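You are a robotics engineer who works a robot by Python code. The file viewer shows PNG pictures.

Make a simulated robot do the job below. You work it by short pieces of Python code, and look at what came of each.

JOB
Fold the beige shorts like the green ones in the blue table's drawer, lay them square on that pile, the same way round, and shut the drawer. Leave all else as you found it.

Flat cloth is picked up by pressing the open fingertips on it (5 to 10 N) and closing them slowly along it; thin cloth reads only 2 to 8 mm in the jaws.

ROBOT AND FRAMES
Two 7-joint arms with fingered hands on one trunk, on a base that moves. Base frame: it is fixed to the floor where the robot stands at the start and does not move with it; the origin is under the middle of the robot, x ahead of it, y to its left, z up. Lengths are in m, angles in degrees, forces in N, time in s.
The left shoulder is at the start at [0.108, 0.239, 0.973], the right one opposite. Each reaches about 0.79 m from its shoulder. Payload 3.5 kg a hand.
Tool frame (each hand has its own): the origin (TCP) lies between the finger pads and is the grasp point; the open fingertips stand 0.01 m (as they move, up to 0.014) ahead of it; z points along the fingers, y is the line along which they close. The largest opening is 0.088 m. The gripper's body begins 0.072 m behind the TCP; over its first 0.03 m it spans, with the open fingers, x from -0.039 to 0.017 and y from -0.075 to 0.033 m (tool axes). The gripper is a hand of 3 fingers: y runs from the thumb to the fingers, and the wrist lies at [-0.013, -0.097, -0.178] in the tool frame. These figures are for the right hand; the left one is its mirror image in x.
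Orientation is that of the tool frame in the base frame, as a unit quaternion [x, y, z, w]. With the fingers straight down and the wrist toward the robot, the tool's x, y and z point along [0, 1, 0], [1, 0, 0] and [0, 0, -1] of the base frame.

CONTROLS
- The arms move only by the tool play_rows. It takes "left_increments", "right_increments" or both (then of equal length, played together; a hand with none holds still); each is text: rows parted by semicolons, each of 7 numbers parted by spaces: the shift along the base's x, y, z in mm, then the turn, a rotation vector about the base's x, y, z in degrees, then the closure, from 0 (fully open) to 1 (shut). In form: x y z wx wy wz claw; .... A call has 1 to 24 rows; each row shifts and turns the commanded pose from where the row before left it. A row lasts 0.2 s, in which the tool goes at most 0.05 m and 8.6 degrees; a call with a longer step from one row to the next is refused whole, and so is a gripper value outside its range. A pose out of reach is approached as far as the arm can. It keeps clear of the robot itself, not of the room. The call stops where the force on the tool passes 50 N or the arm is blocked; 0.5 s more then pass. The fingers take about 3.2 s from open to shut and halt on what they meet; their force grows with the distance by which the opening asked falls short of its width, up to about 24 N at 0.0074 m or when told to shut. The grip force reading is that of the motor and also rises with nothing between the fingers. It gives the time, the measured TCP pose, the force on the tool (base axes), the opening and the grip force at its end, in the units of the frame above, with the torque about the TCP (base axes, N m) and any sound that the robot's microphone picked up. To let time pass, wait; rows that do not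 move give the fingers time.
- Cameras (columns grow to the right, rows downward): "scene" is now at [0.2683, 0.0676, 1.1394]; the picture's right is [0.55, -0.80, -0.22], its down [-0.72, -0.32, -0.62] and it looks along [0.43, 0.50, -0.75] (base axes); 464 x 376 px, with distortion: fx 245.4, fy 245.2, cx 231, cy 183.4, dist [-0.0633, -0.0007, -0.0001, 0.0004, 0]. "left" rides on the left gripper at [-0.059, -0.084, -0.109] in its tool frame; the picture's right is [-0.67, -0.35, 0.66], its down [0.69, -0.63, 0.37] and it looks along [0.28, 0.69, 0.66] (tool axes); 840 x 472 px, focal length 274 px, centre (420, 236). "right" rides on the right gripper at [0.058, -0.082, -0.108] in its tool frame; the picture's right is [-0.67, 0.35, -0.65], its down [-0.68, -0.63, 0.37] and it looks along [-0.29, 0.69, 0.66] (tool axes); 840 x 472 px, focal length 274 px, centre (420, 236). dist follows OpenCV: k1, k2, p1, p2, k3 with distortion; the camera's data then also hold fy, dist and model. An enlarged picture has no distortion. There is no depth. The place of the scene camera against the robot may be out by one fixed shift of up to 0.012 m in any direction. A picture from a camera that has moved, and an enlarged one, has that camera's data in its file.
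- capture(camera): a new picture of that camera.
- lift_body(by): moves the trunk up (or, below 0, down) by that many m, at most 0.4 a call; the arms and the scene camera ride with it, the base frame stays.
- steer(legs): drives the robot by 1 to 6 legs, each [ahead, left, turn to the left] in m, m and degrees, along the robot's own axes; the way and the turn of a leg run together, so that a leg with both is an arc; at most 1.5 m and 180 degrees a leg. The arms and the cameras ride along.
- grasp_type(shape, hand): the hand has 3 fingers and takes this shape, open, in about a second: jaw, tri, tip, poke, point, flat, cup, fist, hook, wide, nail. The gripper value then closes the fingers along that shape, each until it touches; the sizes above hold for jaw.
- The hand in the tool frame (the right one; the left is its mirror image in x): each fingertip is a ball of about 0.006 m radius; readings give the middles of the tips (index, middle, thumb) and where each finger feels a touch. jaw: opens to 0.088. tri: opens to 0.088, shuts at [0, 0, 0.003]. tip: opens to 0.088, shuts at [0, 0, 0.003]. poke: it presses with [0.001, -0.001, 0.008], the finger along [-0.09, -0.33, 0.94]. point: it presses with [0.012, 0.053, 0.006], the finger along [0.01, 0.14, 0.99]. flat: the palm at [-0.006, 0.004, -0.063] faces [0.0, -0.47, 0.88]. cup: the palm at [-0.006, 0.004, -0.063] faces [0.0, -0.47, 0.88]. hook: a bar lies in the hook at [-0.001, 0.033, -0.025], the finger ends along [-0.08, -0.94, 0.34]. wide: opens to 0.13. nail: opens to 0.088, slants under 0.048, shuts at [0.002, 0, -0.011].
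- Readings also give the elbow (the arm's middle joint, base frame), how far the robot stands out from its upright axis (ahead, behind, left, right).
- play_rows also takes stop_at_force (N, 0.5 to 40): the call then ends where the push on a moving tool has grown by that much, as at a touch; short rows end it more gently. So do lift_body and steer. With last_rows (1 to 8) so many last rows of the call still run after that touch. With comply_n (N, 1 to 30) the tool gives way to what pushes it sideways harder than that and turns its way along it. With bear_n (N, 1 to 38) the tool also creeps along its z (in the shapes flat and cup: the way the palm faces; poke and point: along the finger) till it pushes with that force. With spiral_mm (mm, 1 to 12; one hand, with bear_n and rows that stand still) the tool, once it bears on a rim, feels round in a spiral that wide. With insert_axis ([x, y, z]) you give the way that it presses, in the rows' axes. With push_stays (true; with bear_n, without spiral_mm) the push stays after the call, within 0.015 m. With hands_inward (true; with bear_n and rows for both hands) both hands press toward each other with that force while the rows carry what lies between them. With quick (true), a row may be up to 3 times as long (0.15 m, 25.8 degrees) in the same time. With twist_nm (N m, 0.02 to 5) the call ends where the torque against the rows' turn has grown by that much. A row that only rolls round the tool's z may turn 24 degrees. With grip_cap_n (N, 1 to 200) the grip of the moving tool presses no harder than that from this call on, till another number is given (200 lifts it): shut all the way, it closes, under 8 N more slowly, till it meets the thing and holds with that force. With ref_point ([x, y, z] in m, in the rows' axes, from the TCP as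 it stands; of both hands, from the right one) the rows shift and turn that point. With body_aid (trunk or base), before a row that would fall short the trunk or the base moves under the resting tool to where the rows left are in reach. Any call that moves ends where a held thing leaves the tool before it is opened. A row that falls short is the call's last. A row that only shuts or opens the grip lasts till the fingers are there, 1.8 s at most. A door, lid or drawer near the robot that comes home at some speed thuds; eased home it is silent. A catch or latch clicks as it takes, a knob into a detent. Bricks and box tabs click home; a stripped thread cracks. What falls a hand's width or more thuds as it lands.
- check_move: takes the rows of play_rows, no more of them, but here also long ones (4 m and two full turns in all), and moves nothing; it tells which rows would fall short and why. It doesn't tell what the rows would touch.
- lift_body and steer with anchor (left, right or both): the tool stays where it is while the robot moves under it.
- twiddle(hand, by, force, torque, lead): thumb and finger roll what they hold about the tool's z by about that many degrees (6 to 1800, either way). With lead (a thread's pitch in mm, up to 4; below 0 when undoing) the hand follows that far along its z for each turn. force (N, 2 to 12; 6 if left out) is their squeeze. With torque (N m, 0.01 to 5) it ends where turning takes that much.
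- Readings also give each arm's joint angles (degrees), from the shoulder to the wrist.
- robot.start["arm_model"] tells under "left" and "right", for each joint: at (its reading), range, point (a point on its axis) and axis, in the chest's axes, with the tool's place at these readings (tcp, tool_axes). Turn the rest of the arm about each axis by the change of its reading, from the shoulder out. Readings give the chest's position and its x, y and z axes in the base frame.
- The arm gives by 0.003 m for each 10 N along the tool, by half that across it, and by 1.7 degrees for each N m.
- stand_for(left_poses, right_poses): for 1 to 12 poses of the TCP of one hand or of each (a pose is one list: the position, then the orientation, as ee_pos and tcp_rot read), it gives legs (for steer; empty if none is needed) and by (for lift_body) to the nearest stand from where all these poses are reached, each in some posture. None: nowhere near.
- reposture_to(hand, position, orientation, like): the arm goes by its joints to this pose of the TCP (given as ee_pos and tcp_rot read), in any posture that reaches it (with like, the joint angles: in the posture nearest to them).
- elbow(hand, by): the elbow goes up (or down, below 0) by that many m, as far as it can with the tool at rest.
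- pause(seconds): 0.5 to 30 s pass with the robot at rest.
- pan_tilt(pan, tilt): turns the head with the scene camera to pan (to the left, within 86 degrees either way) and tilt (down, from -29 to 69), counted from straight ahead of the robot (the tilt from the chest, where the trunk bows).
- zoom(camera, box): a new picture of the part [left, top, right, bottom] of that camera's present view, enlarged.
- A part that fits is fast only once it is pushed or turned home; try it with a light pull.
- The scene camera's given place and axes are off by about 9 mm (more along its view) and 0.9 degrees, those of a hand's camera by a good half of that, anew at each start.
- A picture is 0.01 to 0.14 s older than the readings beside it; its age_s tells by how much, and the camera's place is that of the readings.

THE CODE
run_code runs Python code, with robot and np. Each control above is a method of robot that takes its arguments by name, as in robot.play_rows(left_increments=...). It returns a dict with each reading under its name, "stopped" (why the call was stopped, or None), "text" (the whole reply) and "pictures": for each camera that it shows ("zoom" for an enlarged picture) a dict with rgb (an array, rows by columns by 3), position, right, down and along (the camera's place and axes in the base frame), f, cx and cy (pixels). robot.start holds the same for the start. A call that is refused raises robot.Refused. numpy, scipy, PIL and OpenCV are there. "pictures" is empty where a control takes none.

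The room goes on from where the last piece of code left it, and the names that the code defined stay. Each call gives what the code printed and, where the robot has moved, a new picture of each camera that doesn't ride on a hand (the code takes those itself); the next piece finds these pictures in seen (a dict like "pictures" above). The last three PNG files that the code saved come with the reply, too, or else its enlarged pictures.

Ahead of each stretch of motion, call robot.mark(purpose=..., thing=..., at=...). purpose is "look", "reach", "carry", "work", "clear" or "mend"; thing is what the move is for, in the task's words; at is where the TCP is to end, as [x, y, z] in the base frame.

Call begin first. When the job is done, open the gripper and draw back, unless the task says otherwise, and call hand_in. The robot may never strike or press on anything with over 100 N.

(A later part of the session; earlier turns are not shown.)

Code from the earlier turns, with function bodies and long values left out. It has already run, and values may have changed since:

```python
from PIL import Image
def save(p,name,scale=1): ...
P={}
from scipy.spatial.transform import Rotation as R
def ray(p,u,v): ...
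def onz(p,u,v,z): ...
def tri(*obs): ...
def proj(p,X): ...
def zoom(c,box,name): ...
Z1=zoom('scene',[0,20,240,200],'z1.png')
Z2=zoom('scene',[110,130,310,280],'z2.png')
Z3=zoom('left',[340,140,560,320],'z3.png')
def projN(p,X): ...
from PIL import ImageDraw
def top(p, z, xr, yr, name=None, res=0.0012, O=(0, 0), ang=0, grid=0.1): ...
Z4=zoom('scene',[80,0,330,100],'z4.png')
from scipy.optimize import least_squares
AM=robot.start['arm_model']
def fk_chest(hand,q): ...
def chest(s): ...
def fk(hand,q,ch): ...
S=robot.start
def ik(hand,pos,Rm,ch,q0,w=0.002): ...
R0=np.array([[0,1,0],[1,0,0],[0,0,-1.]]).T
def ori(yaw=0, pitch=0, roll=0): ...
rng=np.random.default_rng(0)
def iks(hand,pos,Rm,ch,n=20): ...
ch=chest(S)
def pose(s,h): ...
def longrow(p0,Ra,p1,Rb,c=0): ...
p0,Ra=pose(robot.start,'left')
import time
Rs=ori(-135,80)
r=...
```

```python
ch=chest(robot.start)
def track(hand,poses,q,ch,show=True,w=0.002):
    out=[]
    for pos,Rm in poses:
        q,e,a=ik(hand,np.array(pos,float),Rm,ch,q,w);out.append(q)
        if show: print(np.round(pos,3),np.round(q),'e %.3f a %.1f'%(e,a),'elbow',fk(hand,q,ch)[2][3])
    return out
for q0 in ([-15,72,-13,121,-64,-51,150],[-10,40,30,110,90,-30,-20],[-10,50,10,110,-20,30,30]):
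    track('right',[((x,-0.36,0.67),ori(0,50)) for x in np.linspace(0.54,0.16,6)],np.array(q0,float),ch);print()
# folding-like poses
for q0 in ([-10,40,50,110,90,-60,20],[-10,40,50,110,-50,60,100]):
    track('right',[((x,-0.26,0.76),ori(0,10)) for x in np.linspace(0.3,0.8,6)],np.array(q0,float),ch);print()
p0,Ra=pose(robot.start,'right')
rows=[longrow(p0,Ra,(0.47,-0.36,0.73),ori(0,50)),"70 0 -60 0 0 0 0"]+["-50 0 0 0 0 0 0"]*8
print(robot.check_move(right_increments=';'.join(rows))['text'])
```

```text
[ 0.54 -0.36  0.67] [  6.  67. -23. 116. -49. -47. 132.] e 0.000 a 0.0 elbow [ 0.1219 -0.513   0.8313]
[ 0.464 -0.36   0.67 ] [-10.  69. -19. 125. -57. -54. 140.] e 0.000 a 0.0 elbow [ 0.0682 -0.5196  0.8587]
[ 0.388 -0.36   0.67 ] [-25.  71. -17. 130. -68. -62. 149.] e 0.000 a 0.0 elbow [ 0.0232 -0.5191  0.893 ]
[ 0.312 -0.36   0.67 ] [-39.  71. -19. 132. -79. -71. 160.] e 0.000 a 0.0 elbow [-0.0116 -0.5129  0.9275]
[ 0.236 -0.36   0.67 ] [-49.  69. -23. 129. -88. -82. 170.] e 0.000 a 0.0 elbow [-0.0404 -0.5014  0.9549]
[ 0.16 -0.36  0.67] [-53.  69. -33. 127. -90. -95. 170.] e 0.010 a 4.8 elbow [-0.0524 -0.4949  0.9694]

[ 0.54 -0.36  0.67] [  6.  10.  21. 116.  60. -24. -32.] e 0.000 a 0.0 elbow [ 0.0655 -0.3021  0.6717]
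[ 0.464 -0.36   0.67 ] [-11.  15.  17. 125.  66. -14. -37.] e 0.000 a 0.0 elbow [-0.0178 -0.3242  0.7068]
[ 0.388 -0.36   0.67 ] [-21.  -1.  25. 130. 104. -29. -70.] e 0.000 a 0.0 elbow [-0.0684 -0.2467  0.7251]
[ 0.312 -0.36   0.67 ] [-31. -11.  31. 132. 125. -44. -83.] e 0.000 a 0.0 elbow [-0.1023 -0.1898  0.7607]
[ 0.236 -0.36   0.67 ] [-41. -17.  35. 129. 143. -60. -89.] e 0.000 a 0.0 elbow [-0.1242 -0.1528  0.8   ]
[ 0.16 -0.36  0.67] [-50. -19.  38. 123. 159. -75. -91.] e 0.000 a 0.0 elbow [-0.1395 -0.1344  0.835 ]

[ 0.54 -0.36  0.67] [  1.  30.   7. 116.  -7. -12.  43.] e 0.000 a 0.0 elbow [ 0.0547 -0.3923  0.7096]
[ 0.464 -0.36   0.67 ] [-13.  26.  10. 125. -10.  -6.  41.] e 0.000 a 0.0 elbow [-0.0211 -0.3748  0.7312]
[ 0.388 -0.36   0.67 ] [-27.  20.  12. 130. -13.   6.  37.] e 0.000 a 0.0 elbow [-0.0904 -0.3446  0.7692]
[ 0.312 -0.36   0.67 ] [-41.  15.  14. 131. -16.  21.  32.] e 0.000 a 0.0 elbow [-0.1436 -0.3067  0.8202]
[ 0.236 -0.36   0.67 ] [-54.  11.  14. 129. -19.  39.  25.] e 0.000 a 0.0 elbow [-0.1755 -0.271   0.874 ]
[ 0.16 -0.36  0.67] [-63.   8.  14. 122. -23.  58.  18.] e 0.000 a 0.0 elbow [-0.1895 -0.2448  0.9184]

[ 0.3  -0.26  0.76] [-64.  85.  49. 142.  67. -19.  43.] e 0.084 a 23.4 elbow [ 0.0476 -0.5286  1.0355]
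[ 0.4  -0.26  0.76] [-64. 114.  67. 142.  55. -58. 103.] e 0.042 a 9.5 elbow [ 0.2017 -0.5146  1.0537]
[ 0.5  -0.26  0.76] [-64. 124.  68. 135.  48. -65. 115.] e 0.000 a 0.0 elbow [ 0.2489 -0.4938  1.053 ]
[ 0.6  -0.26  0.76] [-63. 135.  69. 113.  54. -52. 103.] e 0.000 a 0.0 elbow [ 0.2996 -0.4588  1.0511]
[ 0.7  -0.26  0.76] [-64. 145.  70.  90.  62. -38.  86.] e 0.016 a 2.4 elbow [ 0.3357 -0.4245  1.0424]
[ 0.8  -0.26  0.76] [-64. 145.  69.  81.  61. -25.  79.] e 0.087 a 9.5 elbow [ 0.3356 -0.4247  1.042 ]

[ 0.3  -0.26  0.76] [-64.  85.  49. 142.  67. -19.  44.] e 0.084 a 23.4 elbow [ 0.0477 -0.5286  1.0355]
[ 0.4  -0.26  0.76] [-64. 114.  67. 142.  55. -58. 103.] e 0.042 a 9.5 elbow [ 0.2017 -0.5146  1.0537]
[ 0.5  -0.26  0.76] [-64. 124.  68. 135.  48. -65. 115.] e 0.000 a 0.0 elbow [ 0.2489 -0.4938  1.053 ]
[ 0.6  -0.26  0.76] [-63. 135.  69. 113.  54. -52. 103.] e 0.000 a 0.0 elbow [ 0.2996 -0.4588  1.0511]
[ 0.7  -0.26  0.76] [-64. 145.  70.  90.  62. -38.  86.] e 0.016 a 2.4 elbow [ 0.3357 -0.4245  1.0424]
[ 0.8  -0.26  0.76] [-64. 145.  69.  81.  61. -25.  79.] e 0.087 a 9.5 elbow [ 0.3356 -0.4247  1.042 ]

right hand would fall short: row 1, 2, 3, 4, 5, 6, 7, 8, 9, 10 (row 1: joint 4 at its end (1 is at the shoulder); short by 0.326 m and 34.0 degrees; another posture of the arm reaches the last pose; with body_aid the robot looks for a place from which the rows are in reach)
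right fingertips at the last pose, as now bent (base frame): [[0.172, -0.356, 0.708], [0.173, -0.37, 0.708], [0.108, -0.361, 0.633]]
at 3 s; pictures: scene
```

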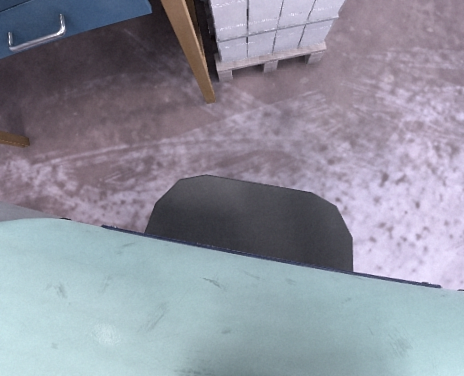

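```python
TO=np.array([0.4885,0.493]);TA=19.3
def T2B(x,y,z=None):
    c,s=np.cos(np.radians(TA)),np.sin(np.radians(TA));v=[TO[0]+c*x-s*y,TO[1]+s*x+c*y]
    return np.array(v if z is None else v+[z])
def B2T(p):
    c,s=np.cos(np.radians(TA)),np.sin(np.radians(TA));d=np.array(p[:2])-TO
    return np.array([c*d[0]+s*d[1],-s*d[0]+c*d[1]]+list(p[2:]))
def leg_to(s,xy,hd):
    x,y,h=s['robot x, y, heading'];d=np.array(xy)-[x,y];th=np.radians(hd-h)
    a=np.radians(h)+th/2;c,sn=np.cos(a),np.sin(a);k=1 if abs(th)<1e-6 else (th/2)/np.sin(th/2)
    return [float(k*(c*d[0]+sn*d[1])),float(k*(-sn*d[0]+c*d[1])),float(hd-h)]
KEYS=['t','stopped','left_ee_pos','left_force','left_gripper_width','left_joint angles','right_ee_pos','right_force','right_gripper_width','right_joint angles','robot x, y, heading','chest position','chest axes','trunk travel left (down, up)','stands out']
def show(r,keys=KEYS):
    global S
    S=r
    for k in r:
        if k in keys or (k not in robot.start and k not in('text','pictures')): print(k,':',r[k])
robot.mark(purpose="reach",thing="drawer handle",at=list(T2B(-0.04,0,0.67)))
r=robot.lift_body(by=0.12);show(r)
leg=leg_to(r,T2B(-0.56,0.34),TA);print(leg)
r=robot.steer(legs=[leg]);show(r)
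print(B2T(r['robot x, y, heading'][:2]))
r=robot.pan_tilt(pan=-10,tilt=25);S=r
p=robot.capture(camera='scene')['pictures']['scene'];P['s4']=p;save(p,'s.png',2)
print({k:v for k,v in p.items() if k!='rgb'})
```

```text
stopped : None
t : 5.5
left_ee_pos : [0.3305, 0.4536, 0.912]
left_force : [0.7, -1.0, -1.3]
left_gripper_width : 0.0876
left_joint angles : [-48.2, 74.0, 50.7, 132.3, 89.3, -61.5, 38.8]
right_ee_pos : [0.4474, 0.0897, 1.0004]
right_force : [-0.7, 0.9, -0.1]
right_gripper_width : 0.0876
right_joint angles : [135.6, 25.9, -100.4, 104.1, -120.4, 81.7, -94.1]
trunk travel left (down, up) : [-0.193, 0.261]
robot x, y, heading : [0.0009, -0.002, 0.1]
stands out : [0.51, 0.23, 0.59, 0.29]
chest position : [0.0275, 0.0024, 1.1138]
chest axes : [[0.9831, -0.0004, -0.1833], [0.0, 1.0, -0.0022], [0.1833, 0.0021, 0.9831]]
[-0.04503833555973243, 0.6506560496342738, 19.2]
stopped : None
t : 9.5
left_ee_pos : [0.0155, 1.1547, 0.9127]
left_force : [2.4, -2.3, 0.5]
left_gripper_width : 0.0876
left_joint angles : [-48.3, 73.8, 50.9, 132.4, 89.5, -61.6, 38.7]
right_ee_pos : [0.2442, 0.8481, 1.0015]
right_force : [1.9, 1.5, -0.4]
right_gripper_width : 0.0876
right_joint angles : [135.6, 26.0, -100.3, 104.3, -120.4, 81.7, -94.0]
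trunk travel left (down, up) : [-0.193, 0.262]
robot x, y, heading : [-0.1524, 0.6176, 19.2]
stands out : [0.51, 0.24, 0.59, 0.29]
chest position : [-0.1244, 0.6297, 1.1139]
chest axes : [[0.9302, 0.3183, -0.1826], [-0.3242, 0.946, -0.003], [0.1718, 0.062, 0.9832]]
[-0.5637  0.3294]
{'position': array([0.0465, 0.6662, 1.32  ]), 'right': array([ 0.1562, -0.9871,  0.0339]), 'down': array([-0.5682, -0.1179, -0.8144]), 'along': array([ 0.8079,  0.1079, -0.5793]), 'f': 245.4, 'cx': 231.0, 'cy': 183.4, 'fy': 245.2, 'dist': array([-0.0633, -0.0007, -0.0001,  0.0004,  0.    ]), 'model': 'radial', 'age_s': 0.077}
at 11 s; pictures: scene, s.png
```

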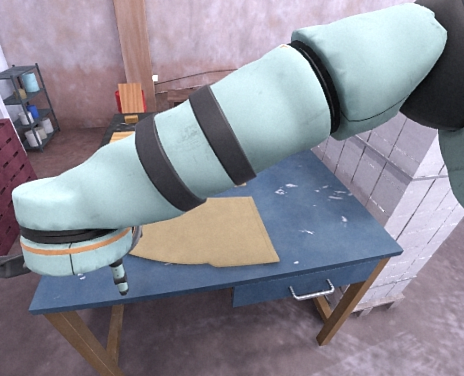

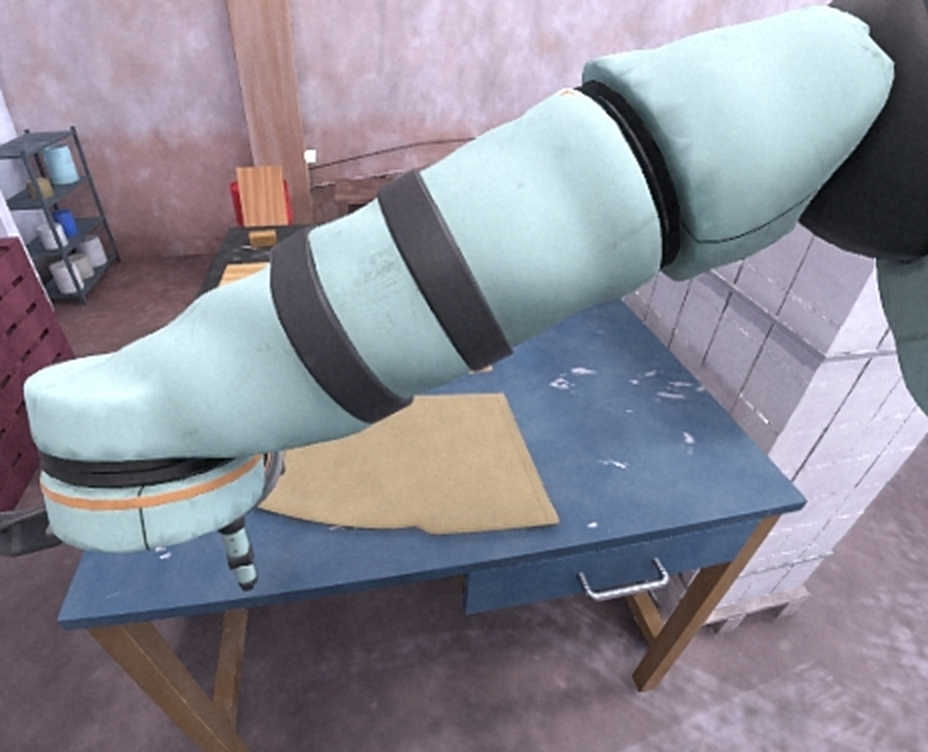

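```python
def zoom(c,box,name,scale=None):
    r=robot.zoom(camera=c,box=box);p=r['pictures']['zoom']
    if scale is None: scale=2 if c=='scene' else 1
    im=Image.fromarray(np.asarray(p['rgb']).astype(np.uint8))
    if scale!=1:
        im=im.resize((im.width*scale,im.height*scale),Image.LANCZOS)
        p=dict(p);p['rgb']=np.asarray(im);p['f']=p['f']*scale;p['cx']=(p['cx']+.5)*scale-.5;p['cy']=(p['cy']+.5)*scale-.5
    im.save(name);return p
Z5=zoom('scene',[225,170,415,325],'z5.png')
Z6=zoom('scene',[20,230,200,376],'z6.png')
P['l2']=robot.capture(camera='left')['pictures']['left'];P['r2']=robot.capture(camera='right')['pictures']['right'];save(P['r2'],'r.png')
```

```text
at 11 s; pictures: z5.png, z6.png, r.png
```

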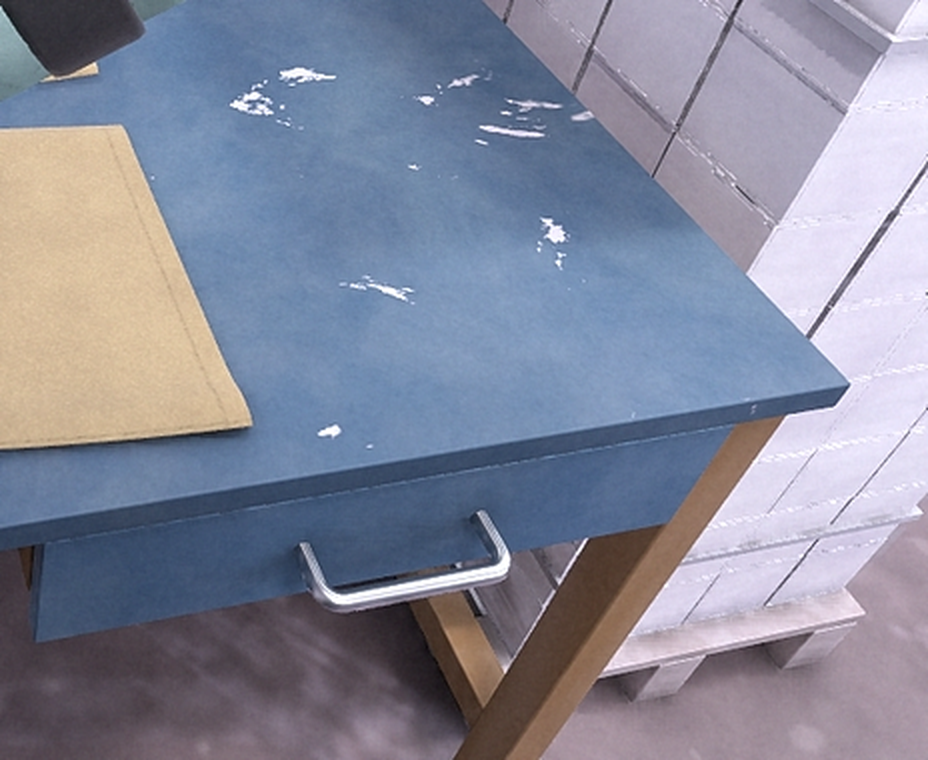

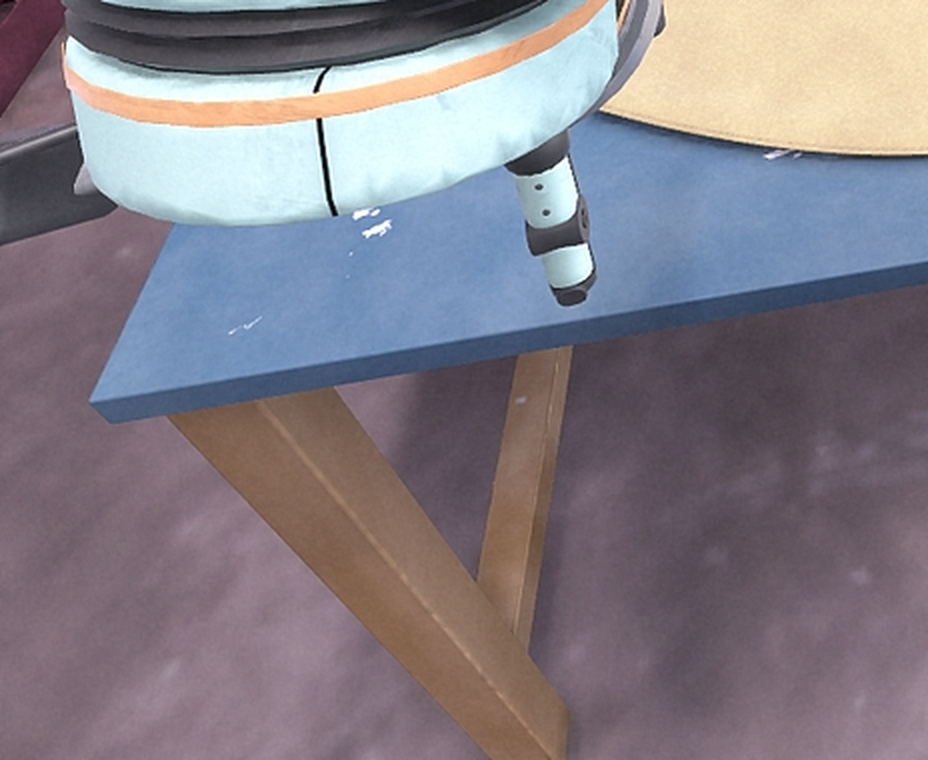

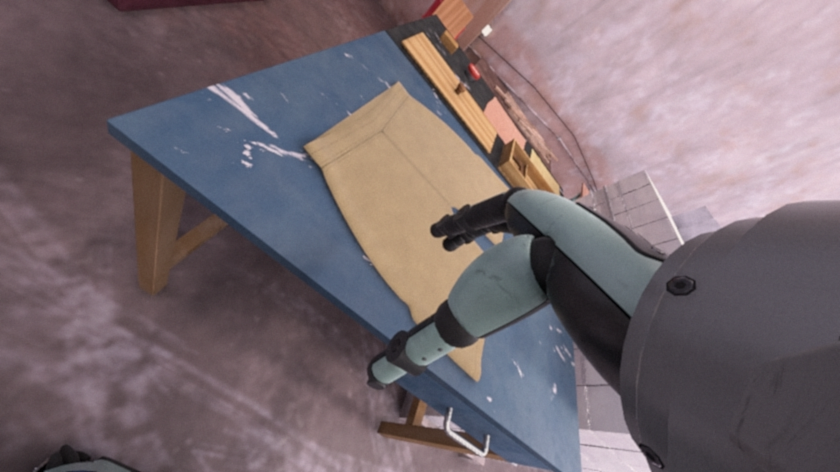

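```python
sc,s2,s3,s4,l1,r1,r2=P['scene'],P['s2'],P['s3'],P['s4'],P['left'],P['right'],P['r2']
def h(u,v): return ((u+.5)/2-.5,(v+.5)/2-.5)
OBS={
'hLb':[('s',Z2,136,129),('l',Z3,288,366),('s',Z5,304,547),('r',r2,450,409),('s',s3,*h(20,67))],
'hRb':[('s',Z2,230.5,134),('l',Z3,424,133),('s',Z5,480,515),('r',r2,488,436),('s',s3,*h(124,31))],
'hLc':[('s',Z2,128,153),('l',Z3,335,399),('s',Z5,330,603),('r',r2,447,431),('s',s3,*h(25,97))],
'hRc':[('s',Z2,219,160),('l',Z3,482,158),('s',Z5,501,570),('r',r2,485,453),('s',s3,*h(125,63))],
'f1':[('s',Z2,122,66),('l',Z3,133,259),('s',Z5,330,431),('r',r2,490,399.5),('s',s2,*h(792,316))],
'f2':[('s',sc,*h(523,231)),('l',l1,394,62),('r',r1,262,14),('s',Z5,554,232),('r',r2,555,389)],
'f3':[('s',Z4,297,198),('s',Z5,300,75)],
'f4':[('s',Z4,370,224),('s',Z5,511,131)],
'dLR':[('s',Z2,383,174),('l',l1,543,102),('r',r1,220,185),('s',Z5,668,523),('s',s3,*h(303,25))],
'dLL':[('s',Z5,35,641),('l',l1,369,398)],
'tFL':[('s',Z6,89,402),('r',r2,108,120),('s',s2,*h(497,218))],
'tFR':[('s',Z5,850,385),('r',r1,313,158)],
'hem':[('s',Z5,251,426),('r',r2,479,381),('s',s2,*h(760,294)),('s',Z1,301,269)],
'hemi':[('s',Z5,122,125),('s',Z1,366,163),('s',s2,*h(898,189))],
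'wn':[('r',r2,304,146),('s',Z1,118,217),('s',s2,*h(588,184))],
'wf':[('r',r2,398,82),('s',Z1,222,121),('s',s2,*h(722,108))],
'foot':[('s',Z2,430,348),('l',l1,620,246),('r',r1,203,294),('s',s3,*h(421,206)),('s',s4,*h(643,688))],
}
FLAT=['f1','f2','f3','f4','tFL','tFR']
CAL={k:np.zeros(6) for k in 'slr'}
def cal(p,k,c=None):
    c=CAL[k] if c is None else c
    M=np.array([p['right'],p['down'],p['along']]).T;M2=M@R.from_rotvec(c[:3]).as_matrix()
    q=dict(p);q['position']=np.array(p['position'])+M@c[3:6];q['right'],q['down'],q['along']=M2.T;return q
def bundle():
    names=list(OBS);X0=np.array([tri(*[(cal(o[1],o[0]),o[2],o[3]) for o in OBS[n]])[0] for n in names])
    def f(x,v=False):
        C={k:x[6*i:6*i+6] for i,k in enumerate('slr')};X=x[19:].reshape(-1,3);res=[]
        for n,Xn in zip(names,X):
            e=[]
            for k,p,u,vv in OBS[n]:
                e+=list((proj(cal(p,k,C[k]),Xn)-(u,vv))/p['f']/0.003)
            if v: print(n,Xn,B2T(Xn),np.round(e,1))
            res+=e
            if n in FLAT: res.append((Xn[2]-x[18])/0.0007)
            if n=='foot': res.append(Xn[2]/0.005)
        for k,a,b in(('s',.009,.007),('l',.005,.003),('r',.005,.003)): res+=list(C[k][:3]/a)+list(C[k][3:]/b)
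        if ZT_MEAS: res.append((x[18]-ZT_MEAS)/0.001)
        return np.array(res)
    s=least_squares(f,np.r_[CAL['s'],CAL['l'],CAL['r'],0.755,X0.ravel()],loss='soft_l1');f(s.x,True)
    for i,k in enumerate('slr'): CAL[k]=s.x[6*i:6*i+6];print(k,np.degrees(CAL[k][:3]),CAL[k][3:])
    print('table z',s.x[18]);return dict(zip(names,s.x[19:].reshape(-1,3))),s.x[18]
ZT_MEAS=None
PT,ZT=bundle()
d=PT['tFL']-PT['tFR'];print(np.degrees(np.arctan2(-d[0],d[1])),np.linalg.norm(d))
```

```text
hLb [0.4523 0.5365 0.6748] [-0.0198  0.0531  0.6748] [-0.  -0.2  0.4 -0.1 -0.7  0.1  1.  -0.3 -0.2  0.6]
hRb [0.4958 0.4241 0.6756] [-0.0159 -0.0675  0.6756] [-0.2 -0.3  1.3  0.1 -0.3 -0.4  0.5 -0.4 -0.4  0. ]
hLc [0.4206 0.5207 0.6748] [-0.0549  0.0486  0.6748] [-0.7 -0.1  0.9 -0.1  0.3 -0.4  0.4 -1.2 -0.5  0.7]
hRc [0.4635 0.4142 0.6736] [-0.0496 -0.0661  0.6736] [ 0.5 -0.6 -0.9  0.3  0.7 -1.2 -0.8  1.6  0.5  0.4]
f1 [0.4782 0.535  0.7553] [0.0042 0.043  0.7553] [ 0.3 -0.  -0.5 -0.  -0.3  0.3 -0.3  0.2  0.4  0.8]
f2 [0.682  0.365  0.7555] [ 0.1404 -0.1847  0.7555] [ 0.8  0.5 -0.6  0.4 -0.3  0.8 -0.5 -0.2  0.8 -0.1]
f3 [0.8367 0.5371 0.7551] [ 0.3432 -0.0735  0.7551] [-0.4 -0.3  0.5 -0.2]
f4 [0.7967 0.3726 0.7552] [ 0.2511 -0.2155  0.7552] [-0.1  0.1  0.1 -0.2]
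dLR [0.554  0.2699 0.6205] [-0.0119 -0.2322  0.6205] [-0.3 -0.4  0.2  0.4 -0.3 -0.2  1.  -0.6  1.1 -0.2]
dLL [0.3945 0.6905 0.6118] [-0.0235  0.2175  0.6118] [-0.2  1.8 -0.3 -0.4]
tFL [0.2229 1.1402 0.7552] [-0.0368  0.6986  0.7552] [-0.1 -1.5 -0.2  0.3 -1.3  0. ]
tFR [0.577  0.2042 0.7551] [-0.0119 -0.3019  0.7551] [ 0.5  0.  -0.  -0.3]
hem [0.4705 0.5819 0.7626] [0.0124 0.0898 0.7626] [-0.1 -1.  -0.9  0.7  1.2  0.4 -1.3 -0.3]
hemi [0.7283 0.6809 0.7625] [0.2885 0.098  0.7625] [-0.1 -0.1 -1.5 -0.8  0.6  2. ]
wn [0.4131 1.0727 0.7702] [0.1205 0.572  0.7702] [ 1.  -0.6 -0.2  1.5 -0.6  1.7]
wf [0.7678 1.2069 0.7686] [0.4995 0.5815 0.7686] [ 0.2 -0.2  0.1 -0.  -0.2  0.4]
foot [ 0.5882  0.2385 -0.0075] [ 0.0099 -0.2731 -0.0075] [-1.2 -1.1  0.3 -2.1 -0.9 -0.8  0.8 -0.1  0.8  1.5]
s [-0.9978  0.3965 -0.5555] [-0.0056  0.0047  0.0059]
l [ 0.2614  0.3557 -1.0467] [0.0038 0.0005 0.0131]
r [ 0.2923 -0.0518  0.0541] [-0.0021 -0.0022 -0.0075]
table z 0.7552298296809702
20.7220178786834 1.0007873925338844
at 11 s; pictures: none, as the robot has not moved
```

```python
TA=20.7
e=(PT['tFL']-PT['tFR'])[:2];e/=np.linalg.norm(e);hc=(PT['hLb']+PT['hRb'])[:2]/2
TO=PT['tFR'][:2]+e*((hc-PT['tFR'][:2])@e);print(TO)
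for n in PT: print(n,B2T(PT[n]))
print('robot',B2T(S['robot x, y, heading'][:2]))
ch=chest(S)
Rg=ori(TA,50)
poses=[(T2B(x,0,z),Rg) for x,z in [(-0.11,0.74),(-0.04,0.674),(-0.12,0.674),(-0.2,0.674),(-0.3,0.674),(-0.4,0.674)]]
qs=iks('right',*poses[0],ch,16)
for q in qs: print(np.round(q),B2T(fk('right',q,ch)[2][3]))
print()
for q0 in ([-10,40,30,100,-20,30,30],[-10,40,30,100,90,-30,-20],[-10,60,0,100,-60,-40,130]):
    track('right',poses,np.array(q0,float),ch);print()
```

```text
[0.4727 0.4798]
hLb [0.0009 0.0603 0.6748]
hRb [ 0.0019 -0.0603  0.6756]
hLc [-0.0343  0.0567  0.6748]
hRc [-0.0318 -0.0581  0.6736]
f1 [0.0247 0.0496 0.7553]
f2 [ 0.1552 -0.1814  0.7555]
f3 [ 0.3608 -0.0751  0.7551]
f4 [ 0.2652 -0.2148  0.7552]
dLR [ 0.0019 -0.2251  0.6205]
dLL [0.0013 0.2247 0.6118]
tFL [-0.0003  0.7061  0.7552]
tFR [ 0.0001 -0.2947  0.7551]
hem [0.034  0.0963 0.7626]
hemi [0.3102 0.0977 0.7625]
wn [0.1538 0.5757 0.7702]
wf [0.533  0.5759 0.7686]
foot [ 0.0227 -0.2665 -0.0075]
robot [-0.5361  0.3499]
[-13.  43. -17. 108. -85. -30. 137.] [-0.5603 -0.0911  0.8944]
[-14.   8.  11. 108. -78.  16.  82.] [-0.5819  0.0626  0.8271]
[ -9.  52. -26. 109. -76. -41. 140.] [-0.5362 -0.1212  0.9179]
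[ -5. -14.  33. 109.  96. -45. -77.] [-0.5307  0.166   0.8159]
[  1. -21.  44. 109.  95. -56. -75.] [-0.501   0.1969  0.8198]
[  7.  68. -53. 110.  86.  66. -64.] [-0.4643 -0.1623  0.9697]
[-16.  23.  -0. 108.  31.   7. -12.] [-0.5873 -0.007   0.8496]
[  65.   66. -132.  109.  -16. -116. -170.] [-0.2879 -0.1299  1.0416]
[-14.   8.  11. 108. 111. -16. -90.] [-0.5821  0.0615  0.8273]
[ 10.  69. -57. 110.  86.  68. -64.] [-0.455  -0.1647  0.9752]

[0.37  0.441 0.74 ] [-16.  19.   3. 108. -17.   6.  34.] e 0.000 a 0.0 elbow [-0.0814  0.2827  0.8425]
[0.435 0.466 0.674] [ -0.  14.   4.  84. -21.  17.  27.] e 0.000 a 0.0 elbow [-0.0092  0.33    0.8162]
[0.36  0.437 0.674] [-13.  13.   4.  94. -21.  21.  25.] e 0.000 a 0.0 elbow [-0.08    0.3116  0.8302]
[0.286 0.409 0.674] [-26.  12.   5.  99. -23.  29.  22.] e 0.000 a 0.0 elbow [-0.1437  0.302   0.8569]
[0.192 0.374 0.674] [-40.  11.   6. 101. -25.  43.  16.] e 0.000 a 0.0 elbow [-0.2073  0.2987  0.901 ]
[0.099 0.338 0.674] [-50.  10.   6.  96. -27.  61.   9.] e 0.000 a 0.0 elbow [-0.2485  0.2991  0.9449]

[0.37  0.441 0.74 ] [-11.  -3.  21. 109. 100. -30. -80.] e 0.000 a 0.0 elbow [-0.0949  0.3868  0.8178]
[0.435 0.466 0.674] [   6.   -5.   30.   84.  112.  -36. -101.] e 0.000 a 0.0 elbow [-0.0152  0.4261  0.8052]
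[0.36  0.437 0.674] [  -7.   -9.   30.   94.  117.  -42. -100.] e 0.000 a 0.0 elbow [-0.0819  0.4222  0.8137]
[0.286 0.409 0.674] [ -18.  -13.   31.  100.  125.  -51. -101.] e 0.000 a 0.0 elbow [-0.1388  0.4234  0.8331]
[0.192 0.374 0.674] [ -30.  -15.   33.  102.  138.  -64. -103.] e 0.000 a 0.0 elbow [-0.1943  0.4249  0.8649]
[0.099 0.338 0.674] [ -41.  -15.   36.   97.  152.  -80. -104.] e 0.000 a 0.0 elbow [-0.2333  0.4189  0.8971]

[0.37  0.441 0.74 ] [-10.  50. -24. 109. -78. -38. 139.] e 0.000 a 0.0 elbow [0.0061 0.1807 0.9124]
[0.435 0.466 0.674] [  7.  43. -33.  84. -89. -40. 154.] e 0.000 a 0.0 elbow [0.0692 0.2341 0.8755]
[0.36  0.437 0.674] [ -5.  47. -32.  94. -90. -46. 156.] e 0.000 a 0.0 elbow [0.0158 0.2003 0.8925]
[0.286 0.409 0.674] [-17.  49. -33. 100. -94. -54. 161.] e 0.000 a 0.0 elbow [-0.031   0.176   0.9177]
[0.192 0.374 0.674] [-27.  54. -40. 102. -94. -71. 170.] e 0.000 a 0.0 elbow [-0.0631  0.1536  0.955 ]
[0.099 0.338 0.674] [-34.  57. -49. 103. -90. -86. 170.] e 0.009 a 5.1 elbow [-0.0855  0.1418  0.9855]
at 11 s; pictures: none, as the robot has not moved
```

```python
def ikel(hand,pos,Rm,ch,q0,elz):
    rg=np.array(AM[hand]['range'],float);lo=rg[:,0]+2;hi=rg[:,1]-2
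    q0=np.clip(q0,lo+.01,hi-.01)
    def f(q):
        p,Rq,pts=fk(hand,q,ch)
        return np.r_[(p-pos)*100,R.from_matrix(Rq@Rm.T).as_rotvec()*20,(pts[3][2]-elz)*3]
    s=least_squares(f,q0,bounds=(lo,hi),max_nfev=100);e=f(s.x);return s.x,np.linalg.norm(e[:3])/100
for q0 in ([-10,50,30,110,90,-60,20],[-10,50,30,110,-60,60,160],[-10,50,30,110,-60,60,-160]):
  for x,y,yaw,pt in [(-0.15,0.1,0,10),(0.05,0.1,0,20),(-0.05,0.3,45,10),(-0.05,0.3,90,10)]:
    q,e=ikel('right',T2B(x,y,0.76),ori(TA+yaw,pt),ch,np.array(q0,float),0.98);print(x,y,yaw,np.round(q),round(e,3))
  print()
qa=np.array(S['right_joint angles'])
for qb in ([-16,23,0,108,31,7,-12],[-14,30,-5,108,40,14,-20],[-16,19,3,108,-17,6,34],[-13,43,-17,108,-85,-30,137],[-15,20,3,108,90,-3,-70]):
    qb=np.array(qb,float);print(qb)
    for t in np.linspace(0,1,7):
        p_,_,pts=fk('right',qa+(qb-qa)*t,ch);print('  ',B2T(p_),B2T(pts[3]))
```

```text
-0.15 0.1 0 [ 21.  68. -51. 137.  22. -79. 102.] 0.0
0.05 0.1 0 [ 48.  57. -60. 100.  18. -57.  96.] 0.0
-0.05 0.3 45 [ 59.  47. -71. 108.  43. -47.  55.] 0.0
-0.05 0.3 90 [ 61.  42. -64.  86. 117. -54. -41.] 0.0

-0.15 0.1 0 [ -11.   29.    1.  129. -162.   62.  170.] 0.022
0.05 0.1 0 [ 48.  57. -60. 100.  18. -57.  96.] 0.0
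-0.05 0.3 45 [  36.   31.  -40.  106. -162.   65.  170.] 0.002
-0.05 0.3 90 [ 61.  42. -64.  86. -92.  54. 110.] 0.0

-0.15 0.1 0 [  -5.   47.   -8.  129. -162.   60. -170.] 0.022
0.05 0.1 0 [  37.   51.  -37.   94. -162.   46. -150.] 0.014
-0.05 0.3 45 [  59.   46.  -71.  108. -162.   47. -150.] 0.0
-0.05 0.3 90 [  98.   40. -122.   86. -162.  -26. -107.] 0.0

[-16.  23.   0. 108.  31.   7. -12.]
   [-0.086   0.4225  1.0041] [-0.2073  0.1536  1.3034]
   [-0.2202  0.4882  0.9527] [-0.1567  0.1219  1.1849]
   [-0.2642  0.5251  1.0256] [-0.1599  0.0838  1.0576]
   [-0.1763  0.488   1.092 ] [-0.2172  0.0457  0.9427]
   [-0.0468  0.3624  1.046 ] [-0.32    0.0145  0.8605]
   [-0.0061  0.1799  0.8956] [-0.4517 -0.0041  0.8267]
   [-0.1122 -0.0037  0.7383] [-0.5891 -0.0062  0.85  ]
[-14.  30.  -5. 108.  40.  14. -20.]
   [-0.086   0.4225  1.0041] [-0.2073  0.1536  1.3034]
   [-0.2161  0.4777  0.951 ] [-0.1572  0.1165  1.188 ]
   [-0.2605  0.5101  1.0172] [-0.1598  0.0732  1.064 ]
   [-0.1803  0.4753  1.0797] [-0.2152  0.0303  0.9523]
   [-0.0586  0.3581  1.0403] [-0.3148 -0.0059  0.8723]
   [-0.0141  0.1865  0.905 ] [-0.4425 -0.0298  0.8392]
   [-0.0998  0.011   0.7595] [-0.5757 -0.0379  0.8608]
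[-16.  19.   3. 108. -17.   6.  34.]
   [-0.086   0.4225  1.0041] [-0.2073  0.1536  1.3034]
   [-0.2005  0.4988  0.9527] [-0.1567  0.1253  1.1841]
   [-0.238   0.5399  1.0072] [-0.1597  0.0904  1.056 ]
   [-0.1634  0.5087  1.06  ] [-0.2168  0.0554  0.94  ]
   [-0.0489  0.3894  1.0201] [-0.3196  0.027   0.8564]
   [-0.0093  0.2031  0.8855] [-0.4518  0.0113  0.8211]
   [-0.1131 -0.0025  0.7367] [-0.5902  0.0121  0.8432]
[-13.  43. -17. 108. -85. -30. 137.]
   [-0.086   0.4225  1.0041] [-0.2073  0.1536  1.3034]
   [-0.1306  0.4937  0.9565] [-0.1579  0.1056  1.191 ]
   [-0.1185  0.5134  0.9643] [-0.162   0.0523  1.0711]
   [-0.0567  0.4584  0.9514] [-0.2184  0.0005  0.9652]
   [-0.0076  0.3363  0.8867] [-0.3169 -0.0433  0.8927]
   [-0.0221  0.1727  0.7978] [-0.4392 -0.0741  0.8672]
   [-0.1122 -0.0041  0.7364] [-0.5624 -0.0895  0.8937]
[-15.  20.   3. 108.  90.  -3. -70.]
   [-0.086   0.4225  1.0041] [-0.2073  0.1536  1.3034]
   [-0.2527  0.4894  0.9647] [-0.1569  0.1248  1.1853]
   [-0.2906  0.5226  1.0821] [-0.1593  0.0893  1.0582]
   [-0.1562  0.4648  1.1611] [-0.2151  0.0536  0.9429]
   [-0.0004  0.3182  1.0744] [-0.3163  0.0243  0.8592]
   [0.0195 0.1431 0.8817] [-0.447   0.0073  0.8228]
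   [-0.1102 -0.0064  0.7259] [-0.5847  0.0067  0.843 ]
at 11 s; pictures: none, as the robot has not moved
```

```python
def quat(Rm): return [float(x) for x in R.from_matrix(Rm).as_quat()]
def L(v): return [float(x) for x in v]
pre=T2B(-0.135,0,0.755)
qb,e,a=ik('right',pre,Rg,ch,np.array([-16,19,3,108,-17,6,34.]));print(qb)
robot.mark(purpose="reach",thing="drawer handle",at=L(T2B(-0.03,0,0.674)))
r=robot.reposture_to(hand='right',position=L(pre),orientation=quat(Rg),like=L(qb));show(r)
P['r3']=robot.capture(camera='right')['pictures']['right'];save(P['r3'],'r.png')
P['s5']=robot.capture(camera='scene')['pictures']['scene']
Z7=zoom('scene',[60,110,330,310],'z7.png')
```

```text
[-20.6113  19.8099   3.2494 113.8172 -16.4569   5.1109  34.6622]
stopped : None
t : 15.7
left_ee_pos : [0.0159, 1.1532, 0.9134]
left_force : [2.2, -2.6, -0.1]
left_gripper_width : 0.0876
left_joint angles : [-48.2, 74.0, 50.6, 132.1, 89.5, -61.4, 38.6]
right_ee_pos : [0.3464, 0.4323, 0.7549]
right_force : [0.9, 0.0, -1.9]
right_gripper_width : 0.0879
right_joint angles : [-20.9, 19.8, 3.2, 114.1, -12.7, 5.2, 30.8]
trunk travel left (down, up) : [-0.193, 0.262]
robot x, y, heading : [-0.1524, 0.6176, 19.2]
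stands out : [0.45, 0.24, 0.58, 0.41]
chest position : [-0.125, 0.6268, 1.1139]
chest axes : [[0.9304, 0.3186, -0.1813], [-0.3241, 0.946, -0.0007], [0.1713, 0.0594, 0.9834]]
at 16 s; pictures: scene, r.png, z7.png
```

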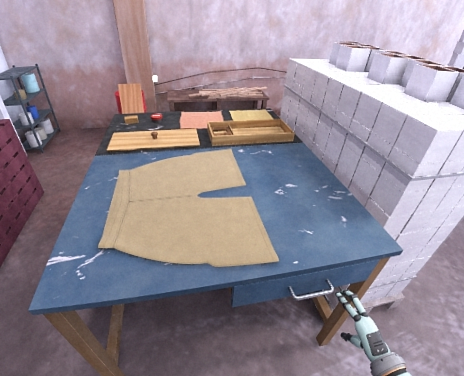

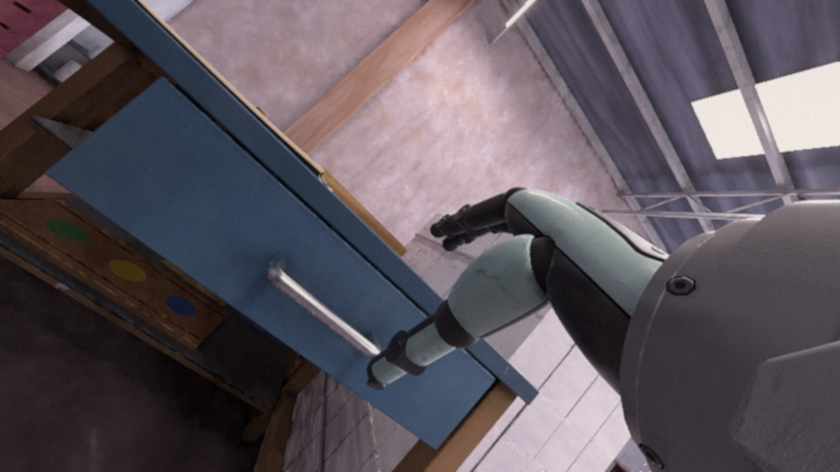

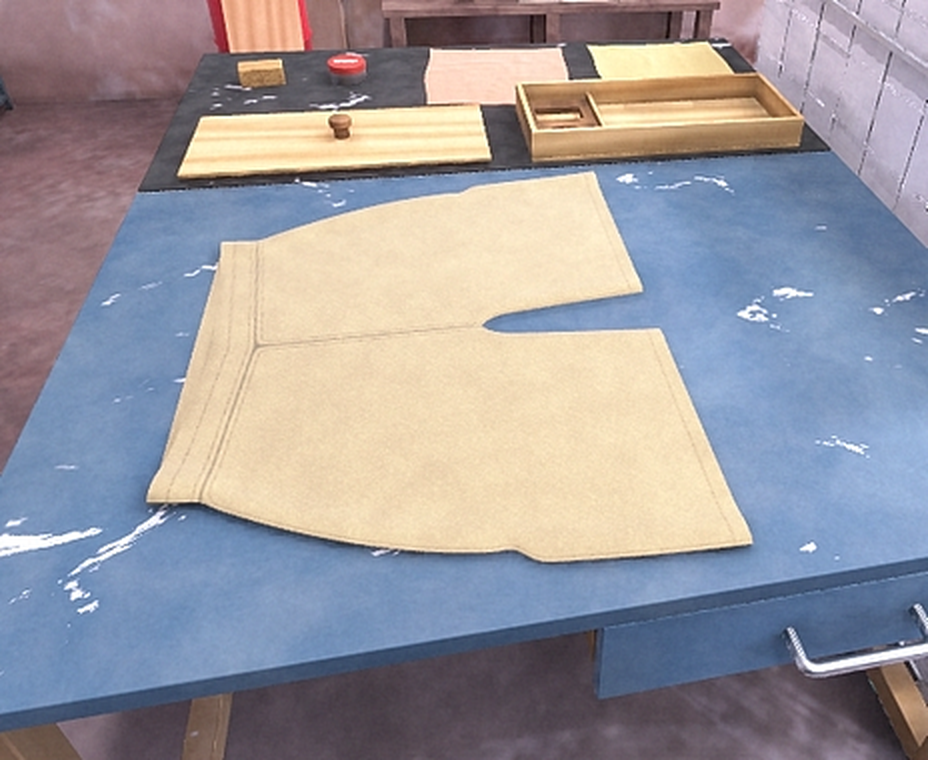

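```python
Z8=zoom('right',[220,220,440,400],'z8.png')
def mark_pts(p,k,pts,name):
    I=Image.fromarray(np.asarray(p['rgb']).astype(np.uint8));D=ImageDraw.Draw(I)
    for X in pts:
        u,v=proj(cal(p,k),X);D.line([u-5,v,u+5,v],fill=(255,0,0));D.line([u,v-5,u,v+5],fill=(255,0,0))
    I.save(name)
mark_pts(Z8,'r',[PT[n] for n in ['hLb','hRb','hLc','hRc']],'z8.png')
a=top(cal(Z7,'s'),0.762,(-0.05,0.72),(-0.05,0.75),'t1.png',res=0.001,O=TO,ang=TA)
Z9=zoom('scene',[320,265,400,330],'z9.png')
p_,Rm=pose(S,'right')
mark_pts(Z9,'s',[p_+Rm@np.array(t) for t in S['right_fingertips']]+[PT['hRc']],'z9.png')
```

```text
at 16 s; pictures: z8.png, t1.png, z9.png
```

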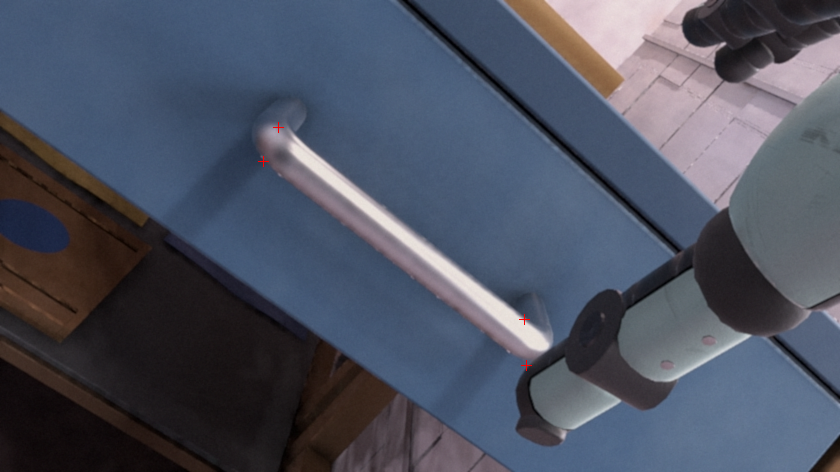

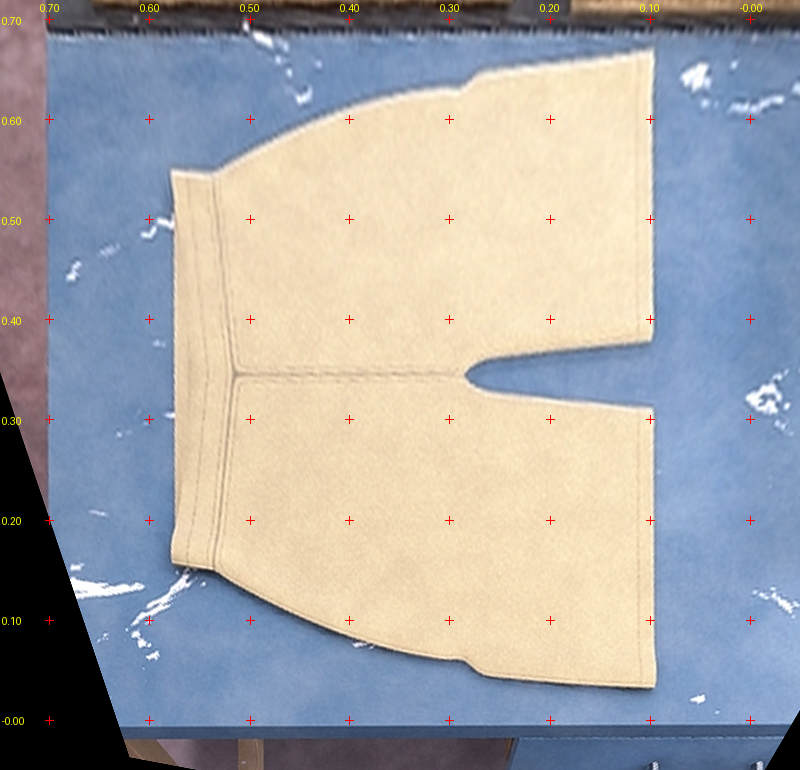

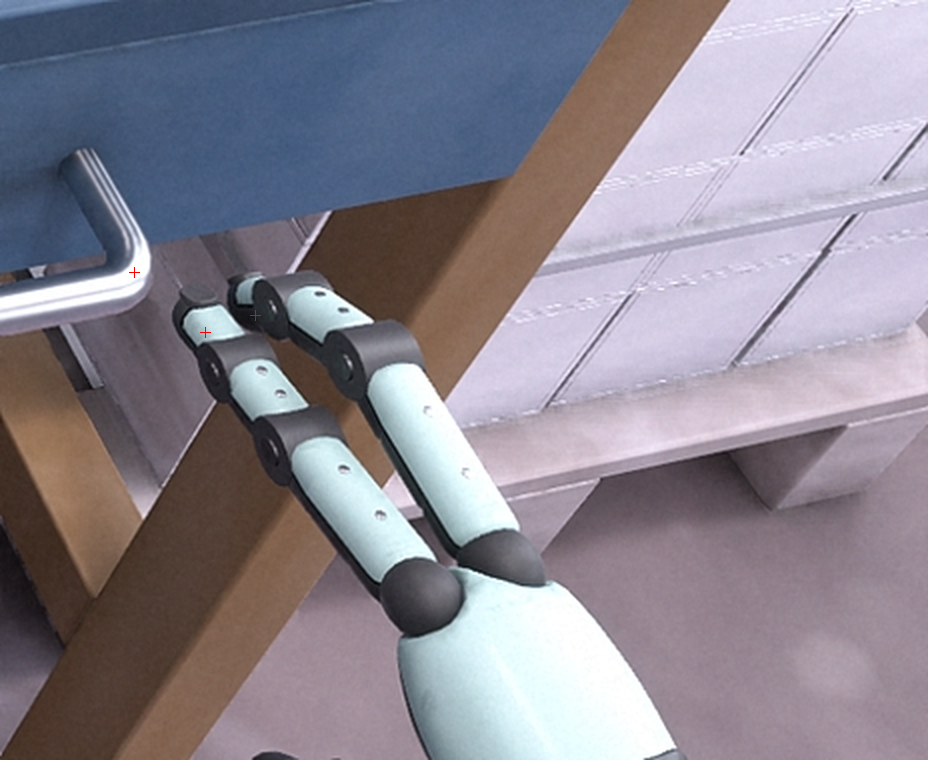

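```python
OBS['hLb'].append(('r',Z8,291,110));OBS['hRb'].append(('r',Z8,529,305));OBS['hLc'].append(('r',Z8,274,141));OBS['hRc'].append(('r',Z8,536,346))
OBS['dLL'].append(('r',P['r3'],46,173));OBS['dLR'].append(('r',P['r3'],436,449));OBS['tFR'].append(('r',P['r3'],538,393))
OBS['hRb'].append(('s',Z9,80,161));OBS['hRc'].append(('s',Z9,129,279));OBS['dLR'].append(('s',Z9,508,178))
OBS['wn'].append(('s',Z7,147,497));OBS['wf'].append(('s',Z7,220,243));OBS['f3'].append(('s',Z7,791,293));OBS['f1'].append(('s',Z7,808,548))
tips=[p_+Rm@np.array(t) for t in S['right_fingertips']]
KNOWN=[('s',Z9,194,309,tips[0]),('s',Z9,248,294,tips[1]),('r',P['r3'],437,231,tips[0]),('r',P['r3'],449,244,tips[1])]
def bundle(verbose=True):
    names=list(OBS);X0=np.array([tri(*[(cal(o[1],o[0]),o[2],o[3]) for o in OBS[n]])[0] for n in names])
    def f(x,v=False):
        C={k:x[6*i:6*i+6] for i,k in enumerate('slr')};X=x[19:].reshape(-1,3);res=[]
        for n,Xn in zip(names,X):
            e=[]
            for k,p,u,vv in OBS[n]:
                e+=list((proj(cal(p,k,C[k]),Xn)-(u,vv))/p['f']/0.003)
            if v: print(n,B2T(Xn),np.round(e,1))
            res+=e
            if n in FLAT: res.append((Xn[2]-x[18])/0.0007)
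            if n=='foot': res.append(Xn[2]/0.005)
        for k,p,u,vv,Xk in KNOWN:
            e=(proj(cal(p,k,C[k]),Xk)-(u,vv))/p['f']*np.linalg.norm(Xk-p['position'])/0.0012;res+=list(e)
            if v: print('known',k,e)
        for k,a,b in(('s',.009,.007),('l',.005,.003),('r',.005,.003)): res+=list(C[k][:3]/a)+list(C[k][3:]/b)
        if ZT_MEAS: res.append((x[18]-ZT_MEAS)/0.001)
        return np.array(res)
    s=least_squares(f,np.r_[CAL['s'],CAL['l'],CAL['r'],0.755,X0.ravel()],loss='soft_l1');f(s.x,verbose)
    for i,k in enumerate('slr'): CAL[k]=s.x[6*i:6*i+6];print(k,np.degrees(CAL[k][:3]),CAL[k][3:])
    print('table z',s.x[18]);return dict(zip(names,s.x[19:].reshape(-1,3))),s.x[18]
PT,ZT=bundle()
d=PT['tFL']-PT['tFR'];print(np.degrees(np.arctan2(-d[0],d[1])),np.linalg.norm(d))
```

```text
hLb [-0.0031  0.0622  0.6795] [-1.  -1.   0.4 -0.2 -0.3 -0.1  1.3 -0.3 -0.4  0.6 -0.2  0.4]
hRb [-0.0016 -0.0579  0.679 ] [-1.  -0.6  1.5  0.1 -0.3 -0.3  0.2 -0.6  0.1  0.6  0.3 -0.1 -0.1 -0.8]
hLc [-0.0377  0.0591  0.6788] [-1.7 -0.9  0.9  0.2  0.2 -0.6  0.2 -1.8 -0.6  0.9  0.3  0.4]
hRc [-0.0355 -0.0558  0.6782] [-0.6 -1.2 -1.1 -0.1  0.9 -1.3 -0.6  1.7  0.4  0.8 -0.6  0.3  0.9 -0.9]
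f1 [0.0218 0.0512 0.7583] [ 0.2 -0.7  0.4 -0.2  0.   0.1 -0.4 -0.6 -1.2  0.8  0.2 -0.1]
f2 [ 0.1513 -0.1782  0.7583] [ 0.2  0.8 -0.9  0.5  0.1  0.7 -0.3  0.2  0.2 -0.1]
f3 [ 0.3555 -0.0726  0.7578] [-0.5 -0.3  1.2 -0.1 -0.3 -0.1]
f4 [ 0.2623 -0.2119  0.7579] [-0.2 -0.   0.3 -0.3]
dLR [-0.0009 -0.222   0.6231] [-1.4 -0.3 -0.1  0.5  0.1 -1.5  0.5 -0.3  1.8  0.8  0.3  0.5  0.7 -0.7]
dLL [-0.0045  0.2254  0.6232] [ 0.7  0.3 -3.4 -0.  -0.2  0.4]
tFL [-0.0059  0.707   0.7578] [-0.3 -1.7 -0.1  0.5 -1.9 -0.4]
tFR [-0.002  -0.2915  0.7577] [ 0.1  0.4  0.1 -2.2  0.6  0.4]
hem [0.031  0.097  0.7648] [ 0.6 -1.2 -1.1  0.2  0.3  0.9 -0.9 -0.9]
hemi [0.3093 0.0996 0.7622] [ 0.  -0.3 -0.5 -1.   0.1  3.5]
wn [0.1498 0.5773 0.7714] [ 0.9 -0.4  0.   0.5 -0.8  1.7 -0.2 -0. ]
wf [0.5291 0.579  0.7701] [-0.3  0.1  0.2 -1.2 -0.5  0.7  0.2 -0.3]
foot [ 0.019  -0.2642 -0.0039] [-2.2 -1.3  0.8 -3.6 -0.7 -1.   1.5 -0.1  0.   1.1]
known s [1.9458 3.7879]
known s [0.8893 3.4655]
known r [-0.2249 -0.3559]
known r [-0.7498 -0.9981]
s [-1.2088  0.3774 -0.8281] [-0.0078  0.0032  0.0029]
l [-0.0036  0.3416 -0.8758] [0.0022 0.0008 0.0088]
r [ 0.4325 -0.072  -0.049 ] [-0.0024 -0.0001 -0.0131]
table z 0.7579627038364042
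20.923426709761195 0.9984249937150201
at 16 s; pictures: none, as the robot has not moved
```

```python
from scipy.spatial.transform import Slerp
from scipy.interpolate import PchipInterpolator
CLAW={'left':0.0,'right':0.0}
def rows_from(p0,Ra,seq):
    out=[]
    for p,Rm,c in seq:
        out.append(' '.join('%.3f'%x for x in np.r_[(p-p0)*1000,np.degrees(R.from_matrix(Rm@Ra.T).as_rotvec()),c]));p0,Ra=p,Rm
    return out
def path(h,wps,n,ease=True,s=None,knots=None):
    """wps: list of (pos,R,claw); returns n samples along a smooth path from the present pose"""
    p0,Ra=pose(s or S,h)
    Ps=np.array([p0]+[w[0] for w in wps]);Rs=R.from_matrix([Ra]+[w[1] for w in wps]);Cs=[CLAW[h]]+[w[2] for w in wps]
    d=np.linalg.norm(np.diff(Ps,axis=0),axis=1);a=np.degrees((Rs[1:]*Rs[:-1].inv()).magnitude())
    k=np.r_[0,np.cumsum(np.maximum(np.maximum(d,a*0.005),1e-4))] if knots is None else np.r_[0,knots]
    k=k/k[-1];t=np.arange(1,n+1)/n
    if ease: t=0.5*t+0.5*(0.5-0.5*np.cos(np.pi*t))
    t=np.clip(t,0,1)
    pp=PchipInterpolator(k,Ps)(t) if len(k)>2 else Ps[0]+np.outer(t,Ps[1]-Ps[0])
    rr=Slerp(k,Rs)(t).as_matrix();cc=np.interp(t,k,Cs)
    return list(zip(pp,rr,cc))
def mk(**seqs):
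    return {h+'_increments':';'.join(rows_from(*pose(S,h),q)) for h,q in seqs.items()}
def check(**seqs):
    t=robot.check_move(**mk(**seqs))['text'];print(t);return t
SHORT=['t','stopped','left_force','left_gripper_width','left_joint angles','right_force','right_gripper_width','right_joint angles','left_grasp_force','right_grasp_force']
def rep(r):
    show(r,SHORT)
    for h in('left','right'): print(h,'T',B2T(r[h+'_ee_pos']),'elbow',B2T(r[h+'_elbow']))
    print('robot',B2T(r['robot x, y, heading'][:2]),r['robot x, y, heading'][2],'trunk',r['trunk travel left (down, up)'])
def play(left=None,right=None,quiet=False,**kw):
    global S
    seqs={h:q for h,q in(('left',left),('right',right)) if q is not None}
    r=robot.play_rows(**mk(**seqs),**kw)
    for h,q in seqs.items(): CLAW[h]=float(q[-1][2])
    if quiet and not r['stopped']: S=r
    else: rep(r)
    return r
def hold(h,n,c0,c1=None):
    p,Rm=pose(S,h);c1=c0 if c1 is None else c1
    return [(p,Rm,c) for c in np.linspace(c0,c1,n+1)[1:]]
zt=Rg[:,2]
bar=T2B(-0.039,0.002,0.679)
g=bar+zt*0.005
seq=path('right',[(g-zt*0.045,Rg,0.58),(g,Rg,0.6)],12)
check(right=seq)
r=play(right=seq)
P['r4']=robot.capture(camera='right')['pictures']['right'];save(P['r4'],'r.png')
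Z=zoom('scene',[280,255,370,330],'z9.png')
```

```text
every row is in reach
right fingertips at the last pose, as now bent (base frame): [[0.468, 0.486, 0.712], [0.475, 0.473, 0.712], [0.41, 0.458, 0.637]]
stopped : None
t : 18.5
left_force : [2.0, -2.4, -0.1]
left_gripper_width : 0.0876
left_grasp_force : 0.0
left_joint angles : [-48.2, 73.9, 50.7, 132.1, 89.5, -61.5, 38.5]
right_force : [1.8, -1.0, 0.1]
right_gripper_width : 0.0354
right_grasp_force : 0.0
right_joint angles : [0.3, 15.5, 2.9, 84.4, -16.5, 15.4, 24.1]
right joints allow a turn about the tool's z of : [40.0, -250.0]
left T [-0.1891  0.7914  0.9134] elbow [-0.5664  0.8738  1.107 ]
right T [-0.0347  0.0025  0.6763] elbow [-0.5012  0.025   0.818 ]
robot [-0.5361  0.3499] 19.2 trunk [-0.193, 0.262]
at 19 s; pictures: scene, r.png, z9.png
```

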